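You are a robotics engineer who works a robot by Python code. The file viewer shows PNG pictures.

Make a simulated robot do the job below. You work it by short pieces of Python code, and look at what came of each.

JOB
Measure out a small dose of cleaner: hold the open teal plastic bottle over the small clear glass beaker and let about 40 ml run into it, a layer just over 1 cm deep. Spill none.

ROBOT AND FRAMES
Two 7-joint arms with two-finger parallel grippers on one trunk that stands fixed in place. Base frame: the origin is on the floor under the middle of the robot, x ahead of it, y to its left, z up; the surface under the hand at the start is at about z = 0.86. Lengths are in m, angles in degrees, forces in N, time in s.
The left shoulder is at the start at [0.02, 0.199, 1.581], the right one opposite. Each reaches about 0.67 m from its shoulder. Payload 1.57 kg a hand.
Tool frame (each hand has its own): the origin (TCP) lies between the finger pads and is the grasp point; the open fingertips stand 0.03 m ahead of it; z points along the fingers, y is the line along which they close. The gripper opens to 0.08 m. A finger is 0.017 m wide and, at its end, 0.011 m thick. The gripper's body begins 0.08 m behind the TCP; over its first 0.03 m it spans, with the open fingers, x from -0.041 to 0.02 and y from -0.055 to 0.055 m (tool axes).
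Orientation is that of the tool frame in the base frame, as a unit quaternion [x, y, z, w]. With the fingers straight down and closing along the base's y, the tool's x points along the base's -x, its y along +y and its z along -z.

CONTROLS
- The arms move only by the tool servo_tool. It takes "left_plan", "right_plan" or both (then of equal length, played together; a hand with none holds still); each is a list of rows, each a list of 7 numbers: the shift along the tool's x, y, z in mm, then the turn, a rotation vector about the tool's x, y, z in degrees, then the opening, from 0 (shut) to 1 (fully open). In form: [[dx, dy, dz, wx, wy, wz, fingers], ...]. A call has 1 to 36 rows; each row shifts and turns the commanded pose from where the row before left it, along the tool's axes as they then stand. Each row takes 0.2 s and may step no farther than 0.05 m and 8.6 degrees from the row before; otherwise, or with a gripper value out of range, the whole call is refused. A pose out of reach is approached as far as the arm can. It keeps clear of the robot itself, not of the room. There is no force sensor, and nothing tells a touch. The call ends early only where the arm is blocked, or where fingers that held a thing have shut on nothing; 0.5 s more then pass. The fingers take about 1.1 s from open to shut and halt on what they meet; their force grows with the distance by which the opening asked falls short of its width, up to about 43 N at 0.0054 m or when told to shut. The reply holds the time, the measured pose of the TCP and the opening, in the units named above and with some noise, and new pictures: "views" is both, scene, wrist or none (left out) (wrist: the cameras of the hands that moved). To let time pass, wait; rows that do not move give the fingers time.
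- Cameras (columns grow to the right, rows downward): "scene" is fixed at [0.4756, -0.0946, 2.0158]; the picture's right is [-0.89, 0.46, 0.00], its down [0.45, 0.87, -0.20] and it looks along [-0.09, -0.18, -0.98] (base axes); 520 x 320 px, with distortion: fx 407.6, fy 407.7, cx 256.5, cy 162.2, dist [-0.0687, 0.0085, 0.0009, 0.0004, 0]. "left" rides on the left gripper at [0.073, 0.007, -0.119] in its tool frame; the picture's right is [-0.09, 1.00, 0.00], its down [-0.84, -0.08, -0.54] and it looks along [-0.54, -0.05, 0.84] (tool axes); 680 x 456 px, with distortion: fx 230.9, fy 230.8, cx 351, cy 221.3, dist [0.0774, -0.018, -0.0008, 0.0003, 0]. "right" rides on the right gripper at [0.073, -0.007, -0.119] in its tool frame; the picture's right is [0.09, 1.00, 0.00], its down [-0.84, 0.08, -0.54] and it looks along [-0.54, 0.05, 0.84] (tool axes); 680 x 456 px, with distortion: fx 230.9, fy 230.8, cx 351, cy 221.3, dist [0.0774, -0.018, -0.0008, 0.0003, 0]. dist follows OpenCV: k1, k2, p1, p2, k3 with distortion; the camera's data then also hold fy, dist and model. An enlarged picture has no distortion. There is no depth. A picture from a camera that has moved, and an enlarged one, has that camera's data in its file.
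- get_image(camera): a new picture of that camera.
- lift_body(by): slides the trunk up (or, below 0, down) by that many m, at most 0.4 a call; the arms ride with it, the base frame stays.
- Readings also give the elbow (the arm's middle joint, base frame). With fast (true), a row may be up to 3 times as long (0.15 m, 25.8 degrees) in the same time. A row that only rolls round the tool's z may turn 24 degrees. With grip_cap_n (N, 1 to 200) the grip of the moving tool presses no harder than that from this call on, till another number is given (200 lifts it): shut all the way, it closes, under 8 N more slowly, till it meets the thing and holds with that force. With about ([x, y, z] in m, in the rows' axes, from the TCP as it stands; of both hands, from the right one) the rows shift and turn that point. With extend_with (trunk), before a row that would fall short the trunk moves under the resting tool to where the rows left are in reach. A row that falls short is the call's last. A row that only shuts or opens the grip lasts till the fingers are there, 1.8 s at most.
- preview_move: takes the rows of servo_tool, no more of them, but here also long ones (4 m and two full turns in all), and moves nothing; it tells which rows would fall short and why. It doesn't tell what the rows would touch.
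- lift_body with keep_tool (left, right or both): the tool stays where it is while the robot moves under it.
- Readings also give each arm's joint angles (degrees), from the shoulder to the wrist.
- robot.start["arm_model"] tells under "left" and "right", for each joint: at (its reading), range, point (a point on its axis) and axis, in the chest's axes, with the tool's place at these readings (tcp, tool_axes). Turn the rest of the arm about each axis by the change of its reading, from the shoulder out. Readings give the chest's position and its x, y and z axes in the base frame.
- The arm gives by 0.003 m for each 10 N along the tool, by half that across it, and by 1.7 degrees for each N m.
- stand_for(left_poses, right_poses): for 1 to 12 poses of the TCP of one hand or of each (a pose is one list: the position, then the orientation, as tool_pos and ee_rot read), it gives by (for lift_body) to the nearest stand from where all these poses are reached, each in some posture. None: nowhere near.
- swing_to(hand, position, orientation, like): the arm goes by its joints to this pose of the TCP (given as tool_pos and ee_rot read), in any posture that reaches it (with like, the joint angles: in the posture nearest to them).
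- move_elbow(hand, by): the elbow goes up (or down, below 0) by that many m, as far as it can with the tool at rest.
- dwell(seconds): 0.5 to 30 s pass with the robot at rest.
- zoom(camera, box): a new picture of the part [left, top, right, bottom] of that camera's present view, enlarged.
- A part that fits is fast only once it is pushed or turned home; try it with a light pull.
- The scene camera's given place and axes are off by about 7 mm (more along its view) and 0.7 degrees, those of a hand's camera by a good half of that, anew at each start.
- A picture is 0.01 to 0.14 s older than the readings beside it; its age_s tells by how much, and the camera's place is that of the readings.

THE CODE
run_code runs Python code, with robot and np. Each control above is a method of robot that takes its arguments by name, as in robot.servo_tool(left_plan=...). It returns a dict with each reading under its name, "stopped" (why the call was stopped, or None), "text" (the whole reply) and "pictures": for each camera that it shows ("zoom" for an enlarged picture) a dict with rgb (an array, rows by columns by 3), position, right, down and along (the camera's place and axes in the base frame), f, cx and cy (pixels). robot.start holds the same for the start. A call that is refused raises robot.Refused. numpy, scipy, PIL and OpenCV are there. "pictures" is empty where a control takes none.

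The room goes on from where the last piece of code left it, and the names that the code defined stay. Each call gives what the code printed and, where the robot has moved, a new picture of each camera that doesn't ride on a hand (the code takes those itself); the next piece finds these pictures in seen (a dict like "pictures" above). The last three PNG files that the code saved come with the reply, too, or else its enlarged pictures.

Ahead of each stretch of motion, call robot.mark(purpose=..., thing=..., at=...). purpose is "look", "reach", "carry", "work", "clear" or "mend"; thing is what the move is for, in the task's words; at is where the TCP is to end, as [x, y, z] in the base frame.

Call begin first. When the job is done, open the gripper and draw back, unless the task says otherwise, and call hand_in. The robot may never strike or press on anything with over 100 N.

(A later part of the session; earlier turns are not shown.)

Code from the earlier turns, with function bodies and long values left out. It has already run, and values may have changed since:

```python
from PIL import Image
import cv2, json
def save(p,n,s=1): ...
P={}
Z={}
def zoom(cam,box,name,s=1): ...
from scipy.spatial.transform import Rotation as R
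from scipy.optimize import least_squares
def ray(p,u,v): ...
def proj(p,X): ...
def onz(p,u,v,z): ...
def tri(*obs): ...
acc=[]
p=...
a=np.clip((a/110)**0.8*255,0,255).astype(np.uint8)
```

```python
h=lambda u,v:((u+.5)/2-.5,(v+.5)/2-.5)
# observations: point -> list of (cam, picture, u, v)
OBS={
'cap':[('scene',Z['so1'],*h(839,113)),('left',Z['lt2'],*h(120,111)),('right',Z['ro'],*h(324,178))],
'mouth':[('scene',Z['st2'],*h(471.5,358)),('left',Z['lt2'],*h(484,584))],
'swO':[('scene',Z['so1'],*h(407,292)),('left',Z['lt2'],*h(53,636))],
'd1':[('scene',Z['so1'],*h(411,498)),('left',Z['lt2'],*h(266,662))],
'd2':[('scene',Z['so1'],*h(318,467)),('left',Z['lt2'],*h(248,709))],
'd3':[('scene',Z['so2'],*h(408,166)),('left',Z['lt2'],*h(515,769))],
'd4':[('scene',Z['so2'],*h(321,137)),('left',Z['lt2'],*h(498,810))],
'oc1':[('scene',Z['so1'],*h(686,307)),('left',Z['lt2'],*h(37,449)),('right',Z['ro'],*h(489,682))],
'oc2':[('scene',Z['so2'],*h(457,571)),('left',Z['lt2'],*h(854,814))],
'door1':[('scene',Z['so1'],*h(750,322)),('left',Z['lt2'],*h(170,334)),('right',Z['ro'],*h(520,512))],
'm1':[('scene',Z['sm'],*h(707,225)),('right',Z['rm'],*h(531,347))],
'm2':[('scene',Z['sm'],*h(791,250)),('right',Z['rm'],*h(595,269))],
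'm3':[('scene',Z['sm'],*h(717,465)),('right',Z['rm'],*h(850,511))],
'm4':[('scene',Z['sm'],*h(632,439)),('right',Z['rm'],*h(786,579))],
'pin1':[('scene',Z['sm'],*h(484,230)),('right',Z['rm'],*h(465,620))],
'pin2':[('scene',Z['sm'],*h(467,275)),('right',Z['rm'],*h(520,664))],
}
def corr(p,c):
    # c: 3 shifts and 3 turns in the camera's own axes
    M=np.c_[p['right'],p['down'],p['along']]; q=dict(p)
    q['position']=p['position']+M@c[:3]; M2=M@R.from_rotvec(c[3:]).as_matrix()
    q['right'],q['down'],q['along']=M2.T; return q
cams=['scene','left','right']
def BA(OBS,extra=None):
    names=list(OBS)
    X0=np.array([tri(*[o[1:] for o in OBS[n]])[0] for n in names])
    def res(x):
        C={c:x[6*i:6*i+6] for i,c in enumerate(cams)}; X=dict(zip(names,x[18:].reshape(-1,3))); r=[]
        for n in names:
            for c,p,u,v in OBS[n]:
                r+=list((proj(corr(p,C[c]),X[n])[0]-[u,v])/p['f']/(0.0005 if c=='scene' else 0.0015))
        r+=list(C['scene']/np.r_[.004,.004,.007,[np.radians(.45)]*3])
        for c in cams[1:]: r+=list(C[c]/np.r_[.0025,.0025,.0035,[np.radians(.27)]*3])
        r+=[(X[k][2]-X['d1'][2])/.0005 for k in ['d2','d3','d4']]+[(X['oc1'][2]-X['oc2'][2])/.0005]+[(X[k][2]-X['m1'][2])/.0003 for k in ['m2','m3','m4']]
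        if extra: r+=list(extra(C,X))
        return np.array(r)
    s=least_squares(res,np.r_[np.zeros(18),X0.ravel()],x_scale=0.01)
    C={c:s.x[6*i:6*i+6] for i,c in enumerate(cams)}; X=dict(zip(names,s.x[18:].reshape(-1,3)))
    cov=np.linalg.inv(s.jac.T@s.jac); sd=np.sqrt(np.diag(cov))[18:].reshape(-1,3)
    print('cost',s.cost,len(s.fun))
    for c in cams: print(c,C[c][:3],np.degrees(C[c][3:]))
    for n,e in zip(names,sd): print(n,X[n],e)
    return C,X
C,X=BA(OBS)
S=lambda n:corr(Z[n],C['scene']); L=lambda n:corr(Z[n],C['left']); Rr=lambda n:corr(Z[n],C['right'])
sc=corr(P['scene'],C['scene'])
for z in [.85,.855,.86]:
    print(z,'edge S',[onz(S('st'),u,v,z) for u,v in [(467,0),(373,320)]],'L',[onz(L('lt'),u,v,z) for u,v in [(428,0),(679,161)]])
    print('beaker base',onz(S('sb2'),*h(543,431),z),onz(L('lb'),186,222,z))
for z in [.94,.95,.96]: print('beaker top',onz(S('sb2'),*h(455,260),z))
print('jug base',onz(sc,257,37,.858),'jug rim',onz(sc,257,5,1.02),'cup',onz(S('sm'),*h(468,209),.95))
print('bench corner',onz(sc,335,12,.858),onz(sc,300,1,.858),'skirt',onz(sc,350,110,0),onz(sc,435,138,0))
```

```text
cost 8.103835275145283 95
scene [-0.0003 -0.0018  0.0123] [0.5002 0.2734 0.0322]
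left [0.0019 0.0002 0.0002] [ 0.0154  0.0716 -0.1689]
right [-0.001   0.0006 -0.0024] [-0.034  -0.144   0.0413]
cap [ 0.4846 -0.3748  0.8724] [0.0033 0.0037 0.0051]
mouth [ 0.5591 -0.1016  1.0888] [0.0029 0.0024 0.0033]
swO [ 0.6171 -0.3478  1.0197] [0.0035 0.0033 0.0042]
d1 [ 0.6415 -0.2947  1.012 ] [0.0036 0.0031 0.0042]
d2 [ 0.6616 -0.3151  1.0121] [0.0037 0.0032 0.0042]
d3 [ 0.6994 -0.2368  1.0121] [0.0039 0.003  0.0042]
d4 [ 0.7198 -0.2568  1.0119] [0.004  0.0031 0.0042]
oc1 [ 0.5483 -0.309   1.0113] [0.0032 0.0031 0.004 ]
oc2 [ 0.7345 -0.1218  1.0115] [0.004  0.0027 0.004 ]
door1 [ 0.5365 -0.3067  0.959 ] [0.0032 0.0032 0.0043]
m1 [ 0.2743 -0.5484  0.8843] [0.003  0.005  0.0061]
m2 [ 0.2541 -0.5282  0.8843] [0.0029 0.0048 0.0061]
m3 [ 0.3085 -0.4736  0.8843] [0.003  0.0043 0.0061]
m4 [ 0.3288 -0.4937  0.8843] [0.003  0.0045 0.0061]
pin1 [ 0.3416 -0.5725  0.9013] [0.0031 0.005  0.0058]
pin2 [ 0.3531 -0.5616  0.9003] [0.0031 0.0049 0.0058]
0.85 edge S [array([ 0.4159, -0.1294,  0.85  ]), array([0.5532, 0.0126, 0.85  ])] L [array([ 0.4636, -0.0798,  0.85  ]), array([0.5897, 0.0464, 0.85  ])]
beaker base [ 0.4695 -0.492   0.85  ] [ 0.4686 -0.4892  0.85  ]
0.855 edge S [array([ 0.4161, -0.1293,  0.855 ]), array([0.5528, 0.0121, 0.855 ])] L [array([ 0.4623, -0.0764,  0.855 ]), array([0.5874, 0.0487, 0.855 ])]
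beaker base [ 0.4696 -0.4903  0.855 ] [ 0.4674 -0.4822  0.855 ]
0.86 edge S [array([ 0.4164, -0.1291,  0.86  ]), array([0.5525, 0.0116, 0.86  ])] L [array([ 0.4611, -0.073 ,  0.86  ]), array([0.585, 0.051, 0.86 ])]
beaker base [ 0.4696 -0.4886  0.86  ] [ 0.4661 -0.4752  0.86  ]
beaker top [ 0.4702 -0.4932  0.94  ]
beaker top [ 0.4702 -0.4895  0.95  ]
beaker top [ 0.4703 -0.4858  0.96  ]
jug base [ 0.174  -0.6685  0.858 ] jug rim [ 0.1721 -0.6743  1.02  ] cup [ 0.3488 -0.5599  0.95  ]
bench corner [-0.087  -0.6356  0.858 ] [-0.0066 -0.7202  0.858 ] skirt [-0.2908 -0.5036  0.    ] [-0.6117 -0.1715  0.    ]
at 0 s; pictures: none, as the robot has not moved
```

```python
p=S('st2'); im=p['rgb'].astype(int)
m=((im[...,1]-im[...,0]>8)|(im.sum(2)<130)).astype(np.uint8); m[:,:85]=0
m=cv2.morphologyEx(m,cv2.MORPH_CLOSE,np.ones((5,5),np.uint8))
cs,_=cv2.findContours(m,cv2.RETR_EXTERNAL,cv2.CHAIN_APPROX_NONE); c=max(cs,key=cv2.contourArea)[:,0]
def sect(cx,cy,yaw,a,b,n,z,N=120):
    t=np.linspace(0,2*np.pi,N,endpoint=False); x=a*np.sign(np.cos(t))*abs(np.cos(t))**(2/n); y=b*np.sign(np.sin(t))*abs(np.sin(t))**(2/n)
    return np.c_[cx+x*np.cos(yaw)-y*np.sin(yaw),cy+x*np.sin(yaw)+y*np.cos(yaw),np.full(N,z)]
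pts=np.array([h(*q) for q in [(194,310),(203,250),(228,182),(270,137),(320,112),(400,101),(207,372),(250,428),(320,478),(420,519),(520,550),(630,569),(700,563),(760,531),(795,480),(812,430),(828,350),(815,290),(770,235),(700,188),(600,143),(500,115)]])
W=np.array([onz(p,*q,1.02) for q in pts])
def rs(x):
    cx,cy,yaw,a,b,n=x; d=W[:,:2]-[cx,cy]; u=d@[np.cos(yaw),np.sin(yaw)]; v=d@[-np.sin(yaw),np.cos(yaw)]
    k=(abs(u/a)**n+abs(v/b)**n)**(1/n); return np.hypot(u,v)*(1-1/k)
s=least_squares(rs,[.559,-.1,-.78,.05,.032,2.6]); print(s.x,np.degrees(s.x[2]),np.round(s.fun*1000,1))
BX=s.x
def draw(p,curves,name,s=2):
    im=np.array(Image.fromarray(p['rgb']).resize((p['rgb'].shape[1]*s,p['rgb'].shape[0]*s),Image.LANCZOS))
    for cu in curves:
        uv=(proj(p,cu)+.5)*s-.5
        if len(uv)==1: cv2.circle(im,tuple(int(a) for a in uv[0]),3,(255,0,255),1)
        else: cv2.polylines(im,[np.round(uv*16).astype(np.int32)],True,(255,255,0),1,cv2.LINE_AA,4)
    Image.fromarray(im).save(name)
cur=[sect(*BX,z) for z in [.852,.90,.95,1.0,1.02]]+[sect(BX[0],BX[1],0,.018,.018,2,1.089)]
draw(S('st2'),cur,'a.png'); draw(L('lt2'),cur,'b.png'); draw(Rr('ro'),cur,'c.png')

AM=robot.start['arm_model']
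def fk(hand,q,full=False):
    m=AM[hand]; Rm=np.eye(3); t=np.zeros(3); pts=[]
    for i in range(7):
        a=np.array(m['axis'][i]); a=a/np.linalg.norm(a); c=np.array(m['point'][i]); pts.append(Rm@c+t)
        Ri=R.from_rotvec(a*np.radians(q[i]-m['at'][i])).as_matrix()
        t=Rm@(c-Ri@c)+t; Rm=Rm@Ri
    T=R.from_matrix(np.array(m['tool_axes']).T).as_matrix()
    return (Rm@np.array(m['tcp'])+t,Rm@T,np.array(pts)) if full else (Rm@np.array(m['tcp'])+t,Rm@T)
for e in [2,10,20,30,40,50,60,90,144]:
    q=list(AM['right']['at']); q[3]=e; _,_,pp=fk('right',q,True); print(e,np.linalg.norm(pp[5]-pp[1]))
```

```text
[ 0.5585 -0.1025 -0.7811  0.0496  0.031   2.6562] -44.75167396561016 [-0.   0.2  0.4 -0.2 -0.4 -0.2  0.  -0.2 -0.  -0.2 -0.2  0.1  0.4  0.3 -0.2 -0.5 -0.1  0.3 -0.  -0.1  0.5  0.1]
2 0.460897490644
10 0.46287072239157784
20 0.4621709695087634
30 0.4579593639319546
40 0.4502681137928276
50 0.43915605301635446
60 0.4247082209763147
90 0.3625798184860148
144 0.1927793172291188
at 0 s; pictures: a.png, b.png, c.png
```

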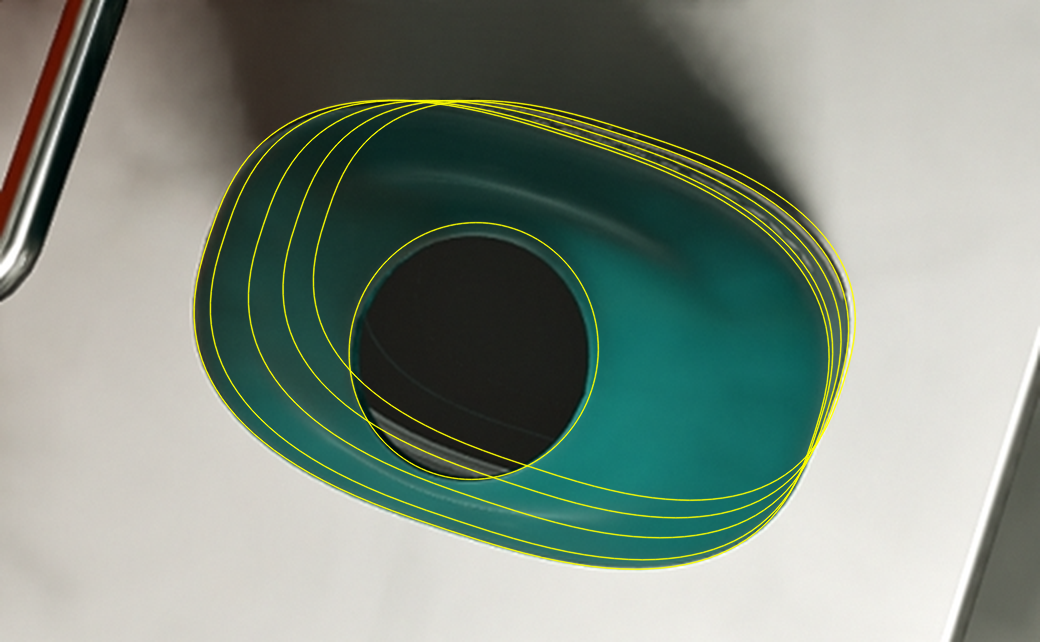

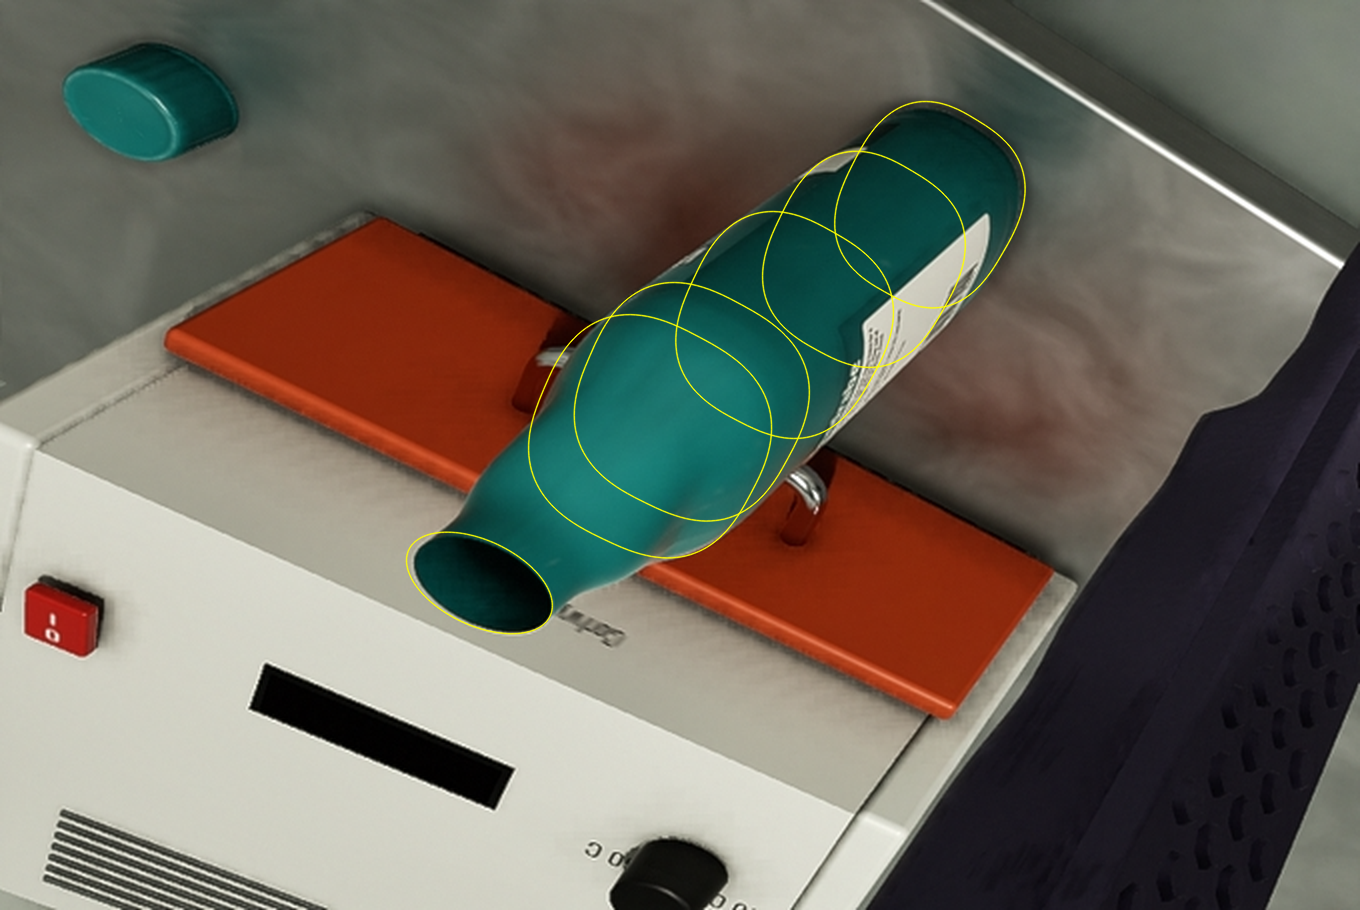

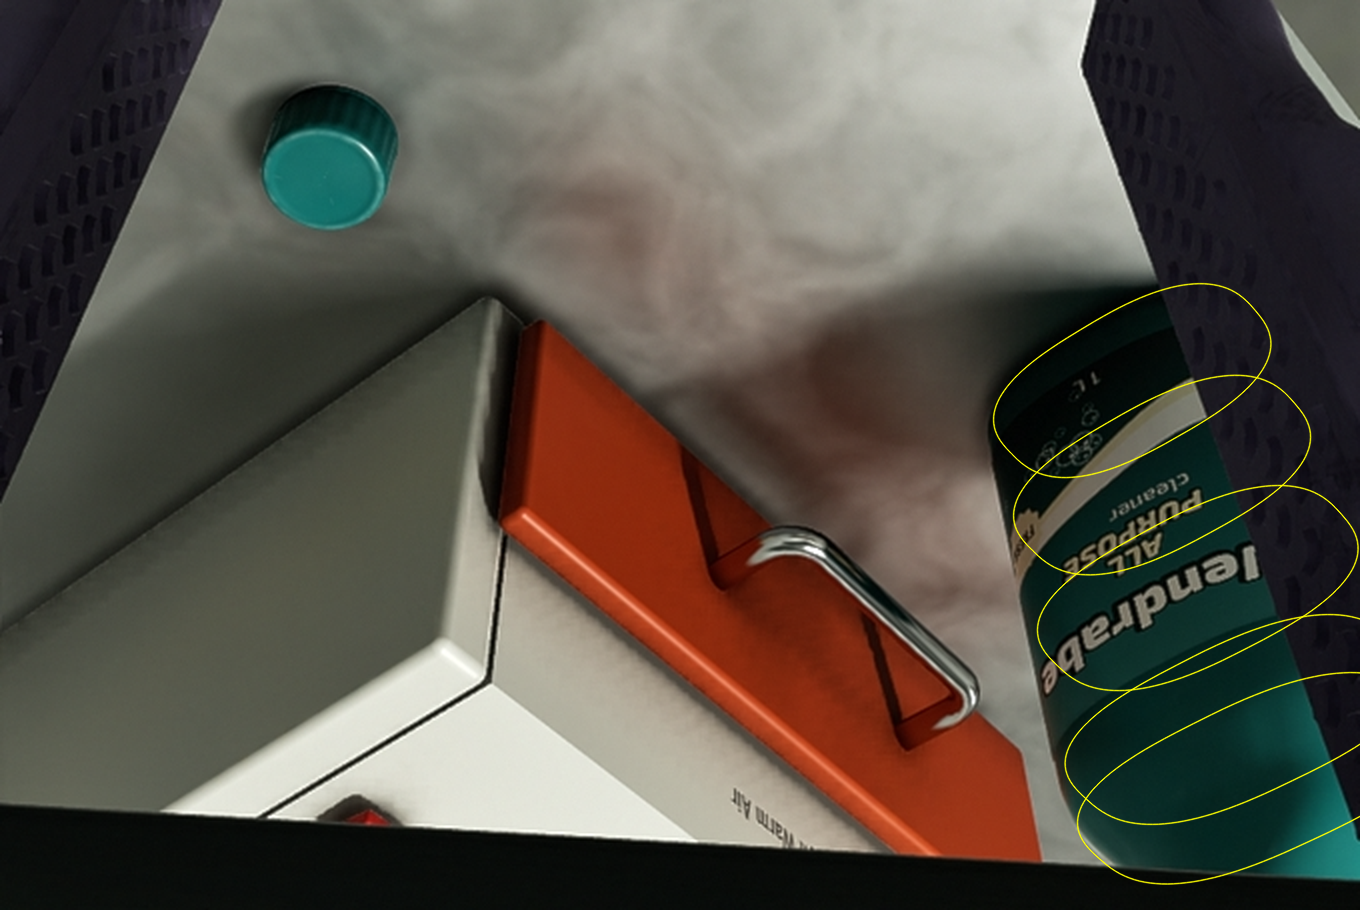

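```python
def ori(yaw,pitch=0,roll=0):
    # fingers along yaw, pitched down, camera below at roll 0; roll>0 is clockwise seen from behind
    base=np.c_[[0,0,-1.],[0,1.,0],[1.,0,0]]
    return R.from_euler('z',yaw,degrees=True)*R.from_euler('y',pitch,degrees=True)*R.from_matrix(base)*R.from_euler('z',roll,degrees=True)
def rows_from(p0,r0,poses,g):
    rows=[]; gs=g if hasattr(g,'__len__') else [g]*len(poses)
    for (p,r),gg in zip(poses,gs):
        rows.append([float(a) for a in np.r_[r0.inv().apply(np.array(p)-p0)*1000,np.degrees((r0.inv()*r).as_rotvec()),gg]]); p0,r0=np.array(p),r
    return rows
def pose(r,hand): return np.array(r[hand+'_tool_pos']),R.from_quat(r[hand+'_ee_rot'])
st=robot.start
B0=np.array([.5587,-.102]); BK=np.array([.470,-.491])
p0,r0=pose(st,'right')
for yaw,pitch,dz in [(-45,0,.03),(-42,0,.08),(-42,10,.10),(-40,10,.13),(-42,15,.10),(-40,20,.15)]:
    r=ori(yaw,pitch); g=np.r_[B0,1.581-dz]; pre=g-r.apply([0,0,.10])
    out=robot.preview_move(right_plan=rows_from(p0,r0,[(pre,r),(g,r)],1))
    w=g-r.apply([0,0,.21])-[.02,-.199,1.581]
    print(yaw,pitch,dz,round(np.linalg.norm(w),4),out['text'])
print(out.keys())
r=ori(-42,10); print(robot.stand_for(right_poses=[[*B0,.955,*r.as_quat()]])['text'])
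r=ori(-45,0); print(robot.stand_for(right_poses=[[*B0,.955,*r.as_quat()]])['text'])
```

```text
-45 0 0.03 0.462 right hand would fall short: row 1, 2 (row 1: the arm would meet the robot's body; short by 0.175 m and 36.0 degrees; another posture of the arm reaches the last pose; with extend_with the robot looks for a place from which the rows are in reach)
-42 0 0.08 0.4574 right hand would fall short: row 1 (row 1: the arm would meet the robot's body; short by 0.099 m and 21.0 degrees; another posture of the arm reaches the last pose; with extend_with the robot looks for a place from which the rows are in reach)
-42 10 0.1 0.4557 every row is in reach
-40 10 0.13 0.4541 every row is in reach
-42 15 0.1 0.4547 every row is in reach
-40 20 0.15 0.4543 every row is in reach
dict_keys(['stopped', 'text', 'every row is in reach', 'pictures'])
by: None
by: None
at 0 s; pictures: scene
```

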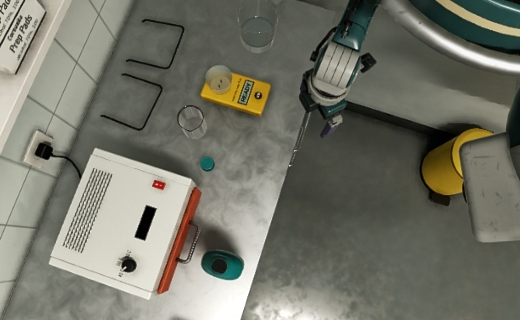

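```python
from scipy.spatial.transform import Slerp
LIM=np.array(AM['right']['range'])
def ik(hand,p,r,q0,chest=1.5807,w=0.002):
    q0=np.array(q0,float)
    def f(q):
        pp,rr=fk(hand,q); return np.r_[(pp+[0,0,chest]-p)*1000,np.degrees((r.inv()*R.from_matrix(rr)).as_rotvec())*3,(q-q0)*w]
    s=least_squares(f,np.clip(q0,LIM[:,0]+.1,LIM[:,1]-.1),bounds=(LIM[:,0],LIM[:,1])); return s.x,np.linalg.norm(s.fun[:6])
def wpath(pa,ra,pb,rb,n,ease=False,k=.21):
    wa=pa-ra.apply([0,0,k]); wb=pb-rb.apply([0,0,k]); sl=Slerp([0,1],R.concatenate([ra,rb])); out=[]
    for t in np.linspace(0,1,n+1)[1:]:
        if ease: t=t*t*(3-2*t)
        r=sl(t); out.append((wa+(wb-wa)*t+r.apply([0,0,k]),r))
    return out
for yaw,pitch,dz in [(-45,0,.0),(-44,0,.03),(-44,8,.05),(-43,8,.06),(-43,10,.08),(-42,10,.09),(-42,15,.1),(-43,15,.08)]:
    r=ori(yaw,pitch); g=np.r_[B0,1.581-dz]; pre=g-ori(yaw).apply([0,0,.095])
    ps=wpath(p0,r0,pre,r,8)+wpath(pre,r,g,r,3)
    out=robot.preview_move(right_plan=rows_from(p0,r0,ps,1))
    w=g-r.apply([0,0,.21])-[.02,-.199,1.581]
    print(yaw,pitch,dz,round(np.linalg.norm(w),4),out['text'])
    q=AM['right']['at']
    for i,(pp,rr) in enumerate(ps):
        q,e=ik('right',pp,rr,q)
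        if i in(7,10): print('   ',np.round(q),round(e,2),fk('right',q,True)[2][3])
for z in [1.5,1.3,1.2,1.1,1.0,.955]:
    print(z,robot.stand_for(right_poses=[[*B0,z,*ori(-42,10).as_quat()]])['text'],robot.stand_for(right_poses=[[.45,-.25,z,*ori(0,10).as_quat()]])['text'])
```

```text
-45 0 0.0 0.461 every row is in reach
    [  90.  -23.  -90.   44.    0. -111.   90.] 1.94 [ 0.23   -0.0813  0.0001]
    [ 90. -21. -90.  24.  -0. -90.  90.] 0.0 [ 0.2345 -0.0898  0.0001]
-44 0 0.03 0.4584 every row is in reach
    [  78.  -23.  -77.   45.  -22. -110.   85.] 0.0 [ 0.227  -0.0819 -0.0373]
    [ 81. -18. -75.  29. -20. -90.  89.] 0.0 [ 0.2375 -0.0992 -0.0263]
-44 8 0.05 0.4584 every row is in reach
    [  78.  -23.  -74.   45.  -16. -110.   86.] 0.0 [ 0.2274 -0.0822 -0.0359]
    [ 82. -18. -72.  29. -14. -90.  87.] 0.0 [ 0.2379 -0.0995 -0.0231]
-43 8 0.06 0.4555 every row is in reach
    [  73.  -22.  -68.   49.  -26. -110.   82.] 0.0 [ 0.2257 -0.0863 -0.0543]
    [ 77. -17. -64.  34. -23. -91.  85.] 0.0 [ 0.2387 -0.1058 -0.0376]
-43 10 0.08 0.4568 every row is in reach
    [  71.  -22.  -68.   48.  -26. -109.   84.] 0.0 [ 0.2234 -0.0858 -0.0615]
    [ 76. -18. -64.  32. -22. -89.  86.] 0.0 [ 0.2368 -0.1035 -0.0428]
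-42 10 0.09 0.4544 every row is in reach
    [  68.  -21.  -68.   52.  -27. -109.   84.] 0.0 [ 0.2234 -0.0919 -0.0714]
    [ 74. -16. -64.  35. -24. -89.  86.] 0.0 [ 0.2374 -0.1097 -0.0521]
-42 15 0.1 0.4547 every row is in reach
    [  69.  -20.  -67.   52.  -23. -109.   84.] 0.0 [ 0.225  -0.0931 -0.0687]
    [ 74. -16. -63.  35. -19. -89.  85.] 0.0 [ 0.2385 -0.1102 -0.0482]
-43 15 0.08 0.4565 every row is in reach
    [  70.  -23.  -62.   49.  -26. -109.   81.] 0.0 [ 0.2234 -0.0847 -0.0591]
    [ 77. -18. -58.  32. -23. -89.  82.] 0.0 [ 0.2377 -0.1033 -0.0373]
1.5 by: None by: 0.0
1.3 by: None by: 0.0
1.2 by: None by: -0.1
1.1 by: None by: -0.2
1.0 by: None by: -0.3
0.955 by: None by: -0.3
at 0 s; pictures: scene
```

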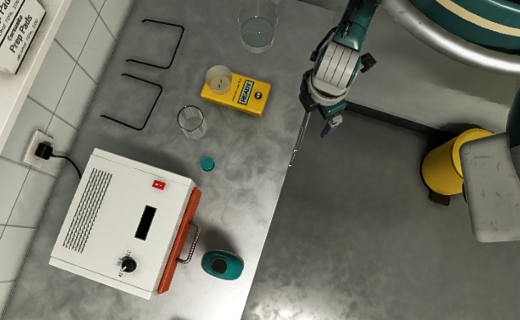

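```python
GY,GP=-42.5,10
rg=ori(GY,GP); ZG=.955; CH_G=1.04; CH_P=1.12
u_t=rg.inv().apply([0,0,1.])   # bottle axis in tool
def pour_ori(dyaw,th,psi):
    # bottle axis leans th toward heading dyaw; psi turns it round its own axis (fingers dip)
    up=ori(dyaw+90-psi,GP); ax=np.array([-np.sin(np.radians(dyaw)),np.cos(np.radians(dyaw)),0])
    return R.from_rotvec(ax*np.radians(th))*up
def pour_pose0(dyaw,th,psi,lip):
    r=pour_ori(dyaw,th,psi); u=r.apply(u_t); dn=np.array([0,0,-1.])+u*u[2]; dn/=np.linalg.norm(dn)
    return lip-dn*.0175-u*.134,r
def rel(ps,ch): return [(p+[0,0,1.5807-ch],r) for p,r in ps]
g=np.r_[B0,ZG]; pre=g-ori(GY).apply([0,0,.075])
for dyaw,psi in [(-55,25),(-55,35),(-65,20),(-75,20)]:
    d=np.array([np.cos(np.radians(dyaw)),np.sin(np.radians(dyaw))])
    a=(p0+[0,0,.2],r0)
    ps=[a]+wpath(*a,*rel([(pre,rg)],CH_G)[0],6)+rel([(g,rg)],CH_G)
    k1=pour_pose0(dyaw,40,psi,np.r_[BK-.015*d,1.07]); k2=pour_pose0(dyaw,70,psi,np.r_[BK-.006*d,.975]); k3=pour_pose0(dyaw,100,psi,np.r_[BK-.006*d,.96])
    ps+=rel(wpath(g+[0,0,CH_P-CH_G],rg,*k1,10)+wpath(*k1,*k2,3)+wpath(*k2,*k3,3),CH_P)
    print(dyaw,psi,robot.preview_move(right_plan=rows_from(p0,r0,ps,1))['text'])
    print('  tcp',k1[0],k2[0],k3[0],'wrist',*[k[0]-k[1].apply([0,0,.21]) for k in (k1,k2,k3)])
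    q=AM['right']['at']
    for i,(pp,rr) in enumerate(ps):
        q,e=ik('right',pp,rr,q)
        if i in(0,6,7,9,11,13,15,17,20,23): print('   ',i,np.round(q),round(e,2),fk('right',q,True)[2][3])
```

```text
-55 25 right hand would fall short: row 1, 2, 3, 4, 5, 6, 7, 8, 9, 10, 11, 12, 13, 14, 15, 16, 17, 18, 19, 20 (row 1: the arm would meet the robot's body; short by 0.018 m and 0.0 degrees; another posture of the arm reaches the last pose; with extend_with the robot looks for a place from which the rows are in reach)
  tcp [ 0.4043 -0.3972  0.9786] [ 0.3909 -0.378   0.9456] [ 0.3926 -0.3805  1.0005] wrist [ 0.2258 -0.469   1.0627] [ 0.2399 -0.4891  1.0402] [ 0.2684 -0.5298  1.0802]
    0 [  47.   73.  -25.  130.   96. -115.   52.] 0.0 [ 0.0959 -0.4239 -0.0389]
    6 [  83.  -17.  -92.   49.    7. -108.   98.] 0.0 [ 0.2387 -0.1025 -0.0283]
    7 [ 84. -15. -92.  34.   7. -91.  96.] 0.0 [ 0.2426 -0.1111 -0.0261]
    9 [ 82.  19. -90.  83.   9. -95. 101.] 0.0 [ 0.2523 -0.2515 -0.0343]
    11 [ 79.  44. -87. 106.  11. -80. 103.] 0.0 [ 0.2066 -0.3465 -0.0363]
    13 [ 76.  68. -87. 115.  16. -54. 102.] 0.0 [ 0.1313 -0.4108 -0.0257]
    15 [ 76.  87. -89. 112.  35. -21.  85.] 0.0 [ 0.0558 -0.4367 -0.0084]
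    17 [ 102.   99. -113.   97.  144.  -25.  -25.] 0.0 [ 0.01   -0.439  -0.0126]
    20 [  99.   92. -118.   86.  161.  -40.  -15.] 0.0 [ 0.0347 -0.4389 -0.01  ]
    23 [ 89.  84. -99.  65. 164. -67.  14.] 0.0 [ 0.0706 -0.4341 -0.0052]
-55 35 right hand would fall short: row 1, 2, 3, 4, 5, 6, 7, 8, 9, 10, 11, 12, 13, 14, 15, 16, 17, 18, 19, 20 (row 1: the arm would meet the robot's body; short by 0.018 m and 0.0 degrees; another posture of the arm reaches the last pose; with extend_with the robot looks for a place from which the rows are in reach)
  tcp [ 0.4043 -0.3972  0.9786] [ 0.3909 -0.378   0.9456] [ 0.3926 -0.3805  1.0005] wrist [ 0.2269 -0.4391  1.0828] [ 0.2485 -0.47    1.0696] [ 0.2863 -0.5239  1.111 ]
    0 [  47.   73.  -25.  130.   96. -115.   52.] 0.0 [ 0.0959 -0.4239 -0.0389]
    6 [  83.  -17.  -92.   49.    7. -108.   98.] 0.0 [ 0.2387 -0.1025 -0.0283]
    7 [ 84. -15. -92.  34.   7. -91.  96.] 0.0 [ 0.2426 -0.1111 -0.0261]
    9 [ 82.  18. -89.  83.   9. -97. 100.] 0.0 [ 0.2536 -0.2464 -0.0329]
    11 [ 79.  42. -86. 105.  13. -86. 101.] 0.0 [ 0.2126 -0.3388 -0.0352]
    13 [ 77.  65. -84. 117.  20. -65. 100.] 0.0 [ 0.1416 -0.405  -0.0259]
    15 [ 76.  86. -85. 117.  35. -36.  88.] 0.0 [ 0.0627 -0.4356 -0.0083]
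    17 [ 83.  99. -93. 106. 104. -21.  20.] 0.0 [ 0.0076 -0.4393  0.0001]
    20 [ 85.  93. -97.  92. 136. -39.  12.] 0.0 [ 0.0331 -0.4392 -0.0044]
    23 [ 90.  81. -93.  63. 149. -73.  26.] 0.0 [ 0.0844 -0.4308 -0.0009]
-65 20 right hand would fall short: row 1, 2, 3, 4, 5, 6, 7, 8, 9, 10, 11, 12, 13, 14, 15, 16, 17, 18, 19, 20, 23, 24 (row 1: the arm would meet the robot's body; short by 0.018 m and 0.0 degrees; another posture of the arm reaches the last pose; with extend_with the robot looks for a place from which the rows are in reach)
  tcp [ 0.4216 -0.3872  0.9786] [ 0.4117 -0.366   0.9456] [ 0.413  -0.3687  1.0005] wrist [ 0.2325 -0.4415  1.052 ] [ 0.2398 -0.4573  1.0246] [ 0.2572 -0.4945  1.0638]
    0 [  47.   73.  -25.  130.   96. -115.   52.] 0.0 [ 0.0959 -0.4239 -0.0389]
    6 [  83.  -17.  -92.   49.    7. -108.   98.] 0.0 [ 0.2387 -0.1025 -0.0283]
    7 [ 84. -15. -92.  34.   7. -91.  96.] 0.0 [ 0.2426 -0.1111 -0.0261]
    9 [ 81.  17. -90.  82.   8. -95. 102.] 0.0 [ 0.2534 -0.2457 -0.0352]
    11 [ 78.  41. -88. 104.   9. -83. 105.] 0.0 [ 0.2127 -0.3377 -0.039 ]
    13 [ 75.  64. -87. 115.  11. -59. 107.] 0.0 [ 0.1436 -0.4031 -0.031 ]
    15 [ 73.  84. -88. 114.  16. -28. 106.] 0.0 [ 0.0695 -0.434  -0.0137]
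    17 [ 41.  97. -62. 102.   6.   9. 121.] 0.0 [ 0.0253 -0.4392  0.0127]
    20 [ 33.  92. -58.  94.   2.  24. 151.] 0.0 [ 0.0385 -0.4388 -0.0029]
    23 [-24. 104.  -6.  81.  21.  47. 172.] 0.0 [ 0.0663 -0.4318  0.0391]
-75 20 right hand would fall short: row 1, 2, 3, 4, 5, 6, 7, 8, 9, 10, 11, 12, 13, 14, 15, 16, 17, 18, 19, 20 (row 1: the arm would meet the robot's body; short by 0.018 m and 0.0 degrees; another posture of the arm reaches the last pose; with extend_with the robot looks for a place from which the rows are in reach)
  tcp [ 0.4404 -0.3804  0.9786] [ 0.4343 -0.3578  0.9456] [ 0.4351 -0.3607  1.0005] wrist [ 0.2447 -0.401   1.052 ] [ 0.2492 -0.4178  1.0246] [ 0.2598 -0.4575  1.0638]
    0 [  47.   73.  -25.  130.   96. -115.   52.] 0.0 [ 0.0959 -0.4239 -0.0389]
    6 [  83.  -17.  -92.   49.    7. -108.   98.] 0.0 [ 0.2387 -0.1025 -0.0283]
    7 [ 84. -15. -92.  34.   7. -91.  96.] 0.0 [ 0.2426 -0.1111 -0.0261]
    9 [ 81.  15. -90.  79.   7. -97. 102.] 0.0 [ 0.255  -0.2371 -0.0353]
    11 [ 78.  38. -88. 101.   8. -88. 107.] 0.0 [ 0.2214 -0.3242 -0.0406]
    13 [ 75.  59. -86. 113.   9. -69. 110.] 0.0 [ 0.1618 -0.39   -0.0359]
    15 [ 72.  78. -86. 116.  11. -42. 113.] 0.0 [ 0.0914 -0.4278 -0.0208]
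    17 [ 70.  93. -87. 109.  18. -12. 111.] 0.0 [ 0.0351 -0.4391 -0.004 ]
    20 [ 63.  90. -86. 102.  -6.   5. 162.] 0.01 [ 0.0447 -0.4381 -0.0104]
    23 [-18. 102.  -8.  92.  23.  27. 172.] 0.0 [ 0.0582 -0.434   0.0346]
at 0 s; pictures: scene
```

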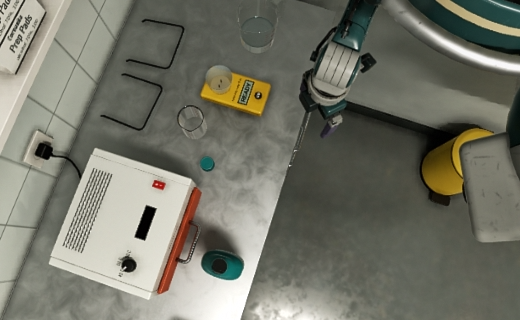

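```python
CH_P=1.10
def ik_el(hand,p,r,q0,ez):
    def f(q):
        pp,rr,pts=fk(hand,q,True); return np.r_[(pp+[0,0,1.5807]-p)*1000,np.degrees((r.inv()*R.from_matrix(rr)).as_rotvec())*3,(pts[3][2]-ez)*100]
    return least_squares(f,q0).x
for dyaw,psi in [(-55,35),(-55,45),(-60,40),(-65,35),(-65,45),(-75,35)]:
    d=np.array([np.cos(np.radians(dyaw)),np.sin(np.radians(dyaw))])
    a=(p0+[0,0,.14],r0)
    ps=[a]+wpath(*a,*rel([(pre,rg)],CH_G)[0],8)+rel([(g,rg)],CH_G)
    k1=pour_pose0(dyaw,40,psi,np.r_[BK-.015*d,1.07]); k2=pour_pose0(dyaw,70,psi,np.r_[BK-.006*d,.975]); k3=pour_pose0(dyaw,100,psi,np.r_[BK-.006*d,.96])
    ps+=rel(wpath(g+[0,0,CH_P-CH_G],rg,*k1,12)+wpath(*k1,*k2,3)+wpath(*k2,*k3,3),CH_P)
    print(dyaw,psi,robot.preview_move(right_plan=rows_from(p0,r0,ps,1))['text'])
    q=AM['right']['at']
    for i,(pp,rr) in enumerate(ps):
        q,e=ik('right',pp,rr,q)
        if i in(17,19,21,24,26,27): print('   ',i,np.round(q),round(e,2),'| el -.05',np.round(ik_el('right',pp,rr,q,-.05))[4:],'| el -.1',np.round(ik_el('right',pp,rr,q,-.1))[4:])
```

```text
-55 35 every row is in reach
    17 [ 69.  72. -72. 119.  26. -58.  92.] 0.0 | el -.05 [ 26. -61.  86.] | el -.1 [ 25. -67.  71.]
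    19 [ 68.  89. -73. 117.  46. -34.  78.] 0.0 | el -.05 [ 50. -44.  64.] | el -.1 [ 50. -55.  52.]
    21 [ 74. 100. -80. 107. 105. -24.  21.] 0.0 | el -.05 [ 90. -40.  25.] | el -.1 [ 81. -56.  24.]
    24 [ 75.  94. -83.  93. 133. -42.  16.] 0.0 | el -.05 [113. -54.  27.] | el -.1 [ 96. -70.  32.]
    26 [ 80.  86. -80.  74. 141. -65.  26.] 0.0 | el -.05 [119. -76.  36.] | el -.1 [ 93. -95.  41.]
    27 [ 83.  81. -78.  63. 143. -76.  32.] 0.0 | el -.05 [116. -89.  42.] | el -.1 [  69. -118.   43.]
-55 45 every row is in reach
    17 [ 69.  68. -70. 119.  28. -71.  92.] 0.0 | el -.05 [ 27. -73.  87.] | el -.1 [ 22. -79.  73.]
    19 [ 68.  85. -69. 119.  44. -50.  83.] 0.0 | el -.05 [ 44. -58.  72.] | el -.1 [ 42. -69.  60.]
    21 [ 68.  98. -70. 113.  76. -34.  54.] 0.0 | el -.05 [ 71. -51.  46.] | el -.1 [ 65. -65.  40.]
    24 [ 69.  92. -71.  96. 113. -49.  38.] 0.0 | el -.05 [ 98. -63.  43.] | el -.1 [ 84. -80.  43.]
    26 [ 75.  81. -66.  73. 125. -74.  39.] 0.0 | el -.05 [104. -87.  45.] | el -.1 [  68. -115.   43.]
    27 [ 81.  74. -65.  57. 126. -88.  41.] 0.0 | el -.05 [  93. -105.   47.] | el -.1 [  60. -123.   43.]
-60 40 every row is in reach
    17 [ 69.  67. -70. 119.  25. -70.  95.] 0.0 | el -.05 [ 24. -72.  90.] | el -.1 [ 20. -77.  76.]
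    19 [ 67.  84. -70. 119.  39. -49.  88.] 0.0 | el -.05 [ 40. -56.  77.] | el -.1 [ 39. -65.  64.]
    21 [ 66.  97. -71. 113.  70. -30.  61.] 0.0 | el -.05 [ 68. -46.  51.] | el -.1 [ 63. -60.  43.]
    24 [ 67.  92. -72.  99. 114. -40.  41.] 0.0 | el -.05 [ 98. -54.  46.] | el -.1 [ 85. -70.  47.]
    26 [ 72.  85. -68.  80. 129. -62.  41.] 0.0 | el -.05 [110. -75.  48.] | el -.1 [ 86. -95.  51.]
    27 [ 76.  80. -66.  68. 132. -75.  44.] 0.0 | el -.05 [109. -88.  52.] | el -.1 [  64. -118.   50.]
-65 35 every row is in reach
    17 [ 68.  66. -71. 118.  22. -69.  98.] 0.0 | el -.05 [ 21. -71.  94.] | el -.1 [ 18. -76.  79.]
    19 [ 67.  83. -71. 119.  34. -48.  93.] 0.0 | el -.05 [ 36. -54.  82.] | el -.1 [ 36. -62.  68.]
    21 [ 65.  96. -71. 113.  61. -27.  71.] 0.0 | el -.05 [ 63. -41.  57.] | el -.1 [ 61. -55.  47.]
    24 [ 65.  93. -73. 101. 112. -31.  44.] 0.0 | el -.05 [ 96. -45.  50.] | el -.1 [ 85. -61.  50.]
    26 [ 69.  88. -69.  86. 132. -50.  42.] 0.0 | el -.05 [113. -62.  51.] | el -.1 [ 93. -80.  55.]
    27 [ 72.  84. -67.  77. 137. -61.  45.] 0.0 | el -.05 [116. -72.  54.] | el -.1 [ 90. -93.  59.]
-65 45 every row is in reach
    17 [ 69.  61. -68. 117.  24. -81.  96.] 0.0 | el -.05 [ 23. -82.  93.] | el -.1 [ 16. -87.  79.]
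    19 [ 67.  77. -66. 120.  36. -64.  93.] 0.0 | el -.05 [ 35. -69.  85.] | el -.1 [ 31. -77.  72.]
    21 [ 66.  91. -66. 116.  54. -46.  81.] 0.0 | el -.05 [ 53. -57.  70.] | el -.1 [ 49. -69.  59.]
    24 [ 66.  89. -66. 102.  95. -45.  63.] 0.0 | el -.05 [ 85. -59.  63.] | el -.1 [ 74. -75.  60.]
    26 [ 70.  82. -62.  82. 117. -64.  55.] 0.0 | el -.05 [101. -77.  60.] | el -.1 [ 78. -97.  59.]
    27 [ 74.  77. -60.  70. 122. -75.  55.] 0.0 | el -.05 [101. -89.  61.] | el -.1 [  58. -118.   56.]
-75 35 every row is in reach
    17 [ 68.  59. -70. 115.  18. -79. 101.] 0.0 | el -.05 [ 18. -79. 100.] | el -.1 [ 11. -83.  85.]
    19 [ 66.  75. -68. 118.  27. -62. 101.] 0.0 | el -.05 [ 27. -65.  94.] | el -.1 [ 25. -71.  80.]
    21 [ 65.  89. -68. 116.  41. -42.  94.] 0.0 | el -.05 [ 43. -51.  81.] | el -.1 [ 42. -61.  68.]
    24 [ 63.  88. -70. 106.  80. -30.  82.] 0.0 | el -.05 [ 75. -43.  77.] | el -.1 [ 68. -57.  71.]
    26 [ 66.  87. -65.  94. 116. -40.  64.] 0.0 | el -.05 [100. -53.  69.] | el -.1 [ 85. -70.  70.]
    27 [ 67.  85. -63.  86. 126. -48.  62.] 0.0 | el -.05 [108. -60.  69.] | el -.1 [ 88. -78.  72.]
at 0 s; pictures: scene
```

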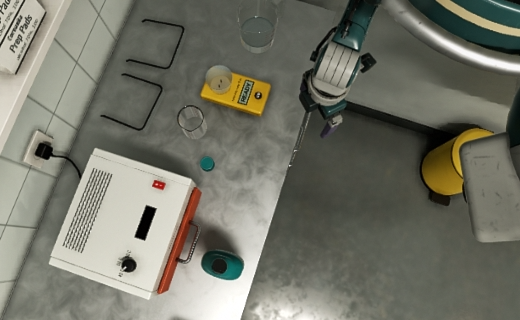

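```python
def campose(hand,p,r):
    q=dict(P[hand]); pa,ra=pose(st,hand); d=r*ra.inv()
    q['position']=p+d.apply(P[hand]['position']-pa)
    for k in ['right','down','along']: q[k]=d.apply(P[hand][k])
    return q
def prof(n,f=.3):
    t=(np.arange(n)+.5)/n; v=np.minimum(1,np.minimum(t,1-t)/f); return np.cumsum(v)/v.sum()
def wp(pa,ra,pb,rb,ts,k=.21):
    wa=pa-ra.apply([0,0,k]); wb=pb-rb.apply([0,0,k]); sl=Slerp([0,1],R.concatenate([ra,rb]))
    return [(wa+(wb-wa)*t+sl(min(t,1)).apply([0,0,k]),sl(min(t,1))) for t in ts]
pl0,rl0=pose(st,'left')
rl=ori(-42,22); wl=np.array([.445,.30,-.01])
pl=wl+rl.apply([0,0,.21])
cG=campose('left',pl+[0,0,CH_G],rl); cP=campose('left',pl+[0,0,CH_P],rl); print(cP['position'],pl)
draw(cG,cur,'a.png'); draw(cP,[sect(*BK,0,.035,.035,2,z) for z in (.852,.945)],'b.png',1)
ts=prof(16)
rl_rows=rows_from(pl0,rl0,wp(pl0,rl0,pl+[0,0,1.5807],rl,ts),1)
print(robot.preview_move(left_plan=rl_rows)['text'])
rr_rows=rows_from(p0,r0,wp(p0,r0,pre+[0,0,.4],rg,ts),1)
for rows in (rl_rows,rr_rows):
    a=np.array(rows); print(np.linalg.norm(a[:,:3],axis=1).max(),np.linalg.norm(a[:,3:6],axis=1).max())
```

```text
[0.4925 0.267  0.9884] [ 0.5897  0.1697 -0.0887]
every row is in reach
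28.71277962466687 7.005699605560506
37.53935200474897 7.934876134262466
at 0 s; pictures: scene, a.png, b.png
```

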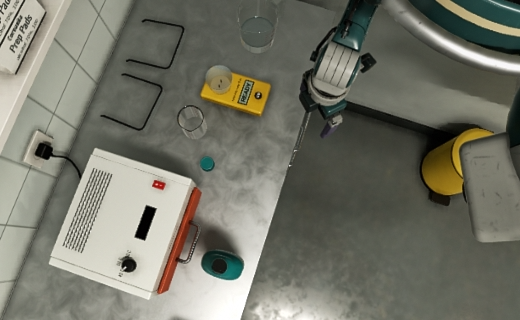

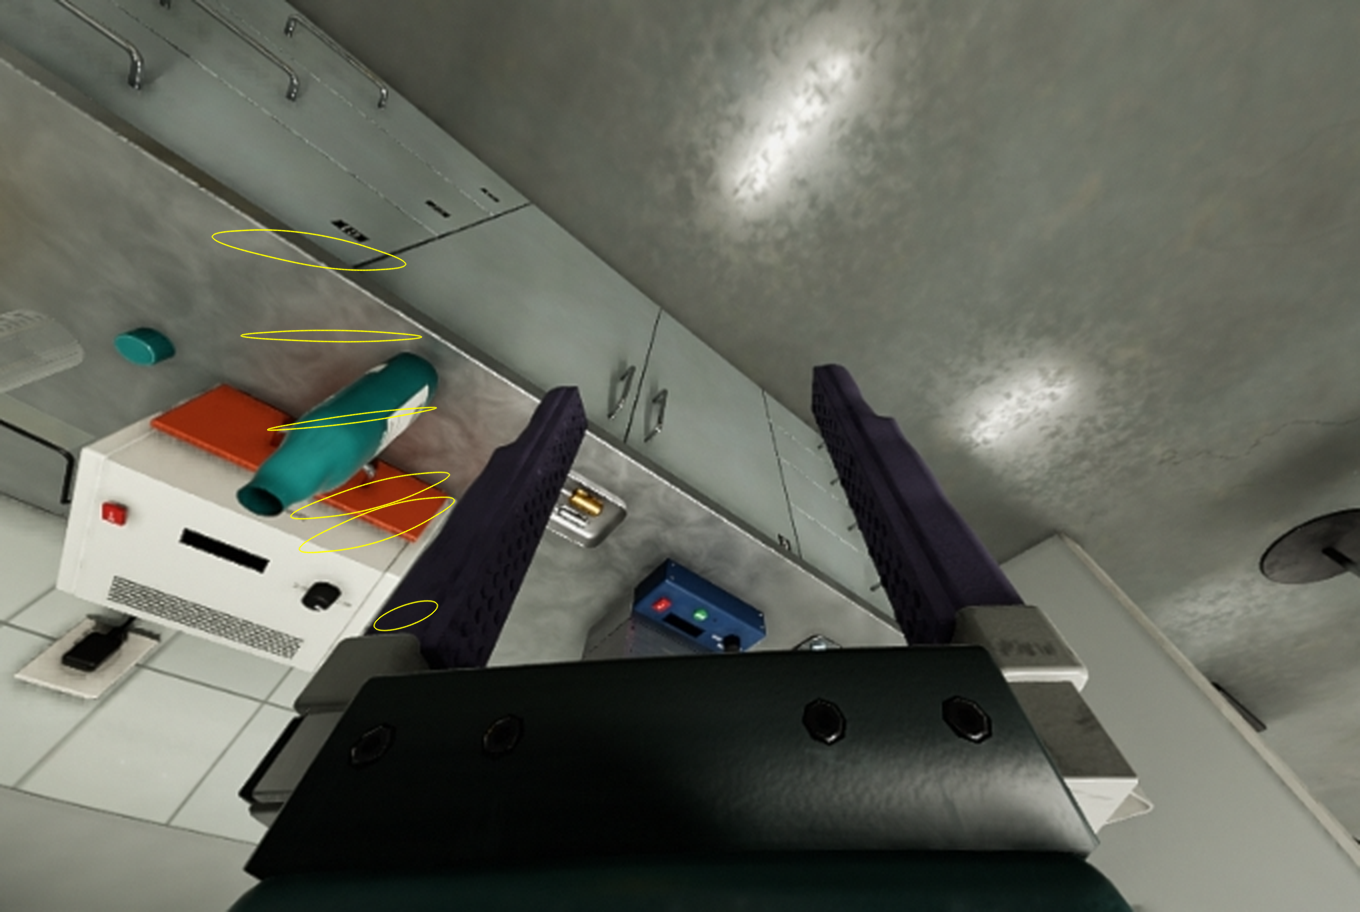

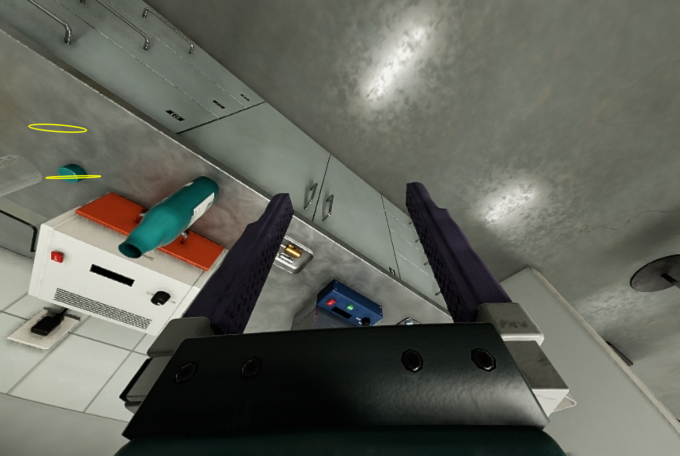

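```python
robot.mark(purpose='reach',thing='open teal plastic bottle',at=[float(a) for a in g])
r1=robot.lift_body(by=-0.14,keep_tool='right'); print(r1['text'])
ch=r1['chest position'][2]
pr,rr=pose(r1,'right'); pl1,rl1=pose(r1,'left')
rl=ori(-46,10); pl=np.array([.445,.30,0])+rl.apply([0,0,.21])
Lr=rows_from(pl1,rl1,wp(pl1,rl1,pl+[0,0,ch],rl,ts),1)
Rw=rows_from(pr,rr,wp(pr,rr,pre+[0,0,ch-CH_G],rg,ts),1)
pv=robot.preview_move(left_plan=Lr,right_plan=Rw); print(pv['text'])
if 'every row is in reach' in pv['text'] and not r1['stopped']:
    r2=robot.servo_tool(left_plan=Lr,right_plan=Rw); print(r2['text'])
    print(pre+[0,0,ch-CH_G],np.degrees((rg.inv()*pose(r2,'right')[1]).as_rotvec()))
```

```text
t: 2.6
left_tool_pos: [0.3966, 0.2952, 1.1576]
left_ee_rot: [0.001, 1.0, 0.0, 0.0]
left_finger_gap: 0.0799
left_joint angles: [63.2, 47.6, -63.4, 75.4, 71.3, -91.2, 23.4]
left_elbow: [0.1857, 0.3578, 1.3728]
right_tool_pos: [0.2398, -0.2822, 1.2272]
right_ee_rot: [0.0, 1.0, 0.0, 0.0]
right_finger_gap: 0.0798
right_joint angles: [23.5, 69.2, -15.5, 132.5, 81.7, -109.5, 48.0]
right_elbow: [0.0791, -0.4208, 1.3683]
trunk travel left (down, up): [-0.816, 0.424]
chest position: [0.001, -0.0006, 1.4412]
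chest axes: [[1.0, 0.0, 0.0], [0.0, 1.0, 0.0], [0.0, 0.0, 1.0]]
every row is in reach
t: 6.2
left_tool_pos: [0.5895, 0.1526, 1.4026]
left_ee_rot: [0.299, 0.705, -0.252, 0.592]
left_finger_gap: 0.0799
left_joint angles: [68.6, 27.4, -30.8, 50.4, 99.8, -51.6, -54.2]
left_elbow: [0.2308, 0.2988, 1.3804]
right_tool_pos: [0.5011, -0.0501, 1.3551]
right_ee_rot: [0.277, 0.713, -0.233, 0.6]
right_finger_gap: 0.0798
right_joint angles: [84.9, -17.2, -96.4, 50.1, 12.2, -108.2, 100.6]
right_elbow: [0.2379, -0.1039, 1.4175]
left joints allow a turn about the tool's z of: [120.0, -230.0]
right joints allow a turn about the tool's z of: [80.0, -280.0]
trunk travel left (down, up): [-0.816, 0.424]
chest position: [0.001, -0.0006, 1.4412]
chest axes: [[1.0, 0.0, -0.0001], [0.0, 1.0, 0.0], [0.0001, 0.0, 1.0]]
[ 0.5034 -0.0513  1.3562] [-0.0454 -0.159   0.0003]
at 6 s; pictures: scene
```

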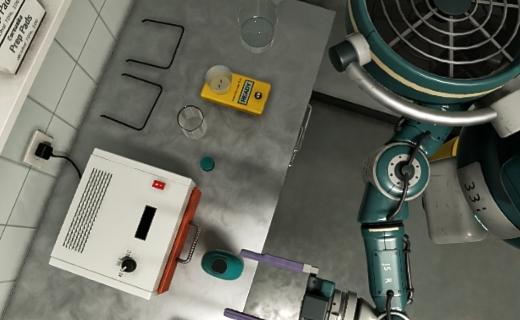

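```python
Z['hi_scene']=robot.zoom(camera='scene',box=[205,235,335,319])['pictures']['zoom']; hi_pose=pose(r2,'right')
r3=robot.lift_body(by=-0.4); print(r3['text'])
for c in ['left','right']:
    Z[c+'1']=robot.get_image(camera=c)['pictures'][c]
    draw(corr(Z[c+'1'],C[c]),cur+[sect(*BK,0,.035,.035,2,z) for z in (.852,.945)],c+'1.png')
```

```text
t: 11.3
left_tool_pos: [0.5889, 0.1525, 1.0036]
left_ee_rot: [0.299, 0.706, -0.252, 0.591]
left_finger_gap: 0.0799
left_joint angles: [68.7, 27.9, -31.8, 51.0, 100.5, -51.0, -53.7]
left_elbow: [0.2297, 0.3017, 0.9849]
right_tool_pos: [0.5011, -0.0508, 0.9567]
right_ee_rot: [0.276, 0.714, -0.233, 0.6]
right_finger_gap: 0.0798
right_joint angles: [85.7, -17.2, -97.7, 50.1, 13.9, -108.0, 101.3]
right_elbow: [0.2409, -0.105, 1.0234]
trunk travel left (down, up): [-0.416, 0.824]
chest position: [-0.001, -0.0005, 1.0415]
chest axes: [[1.0, 0.0, 0.0], [0.0, 1.0, 0.0], [0.0, 0.0, 1.0]]
at 11 s; pictures: scene, left1.png, right1.png
```

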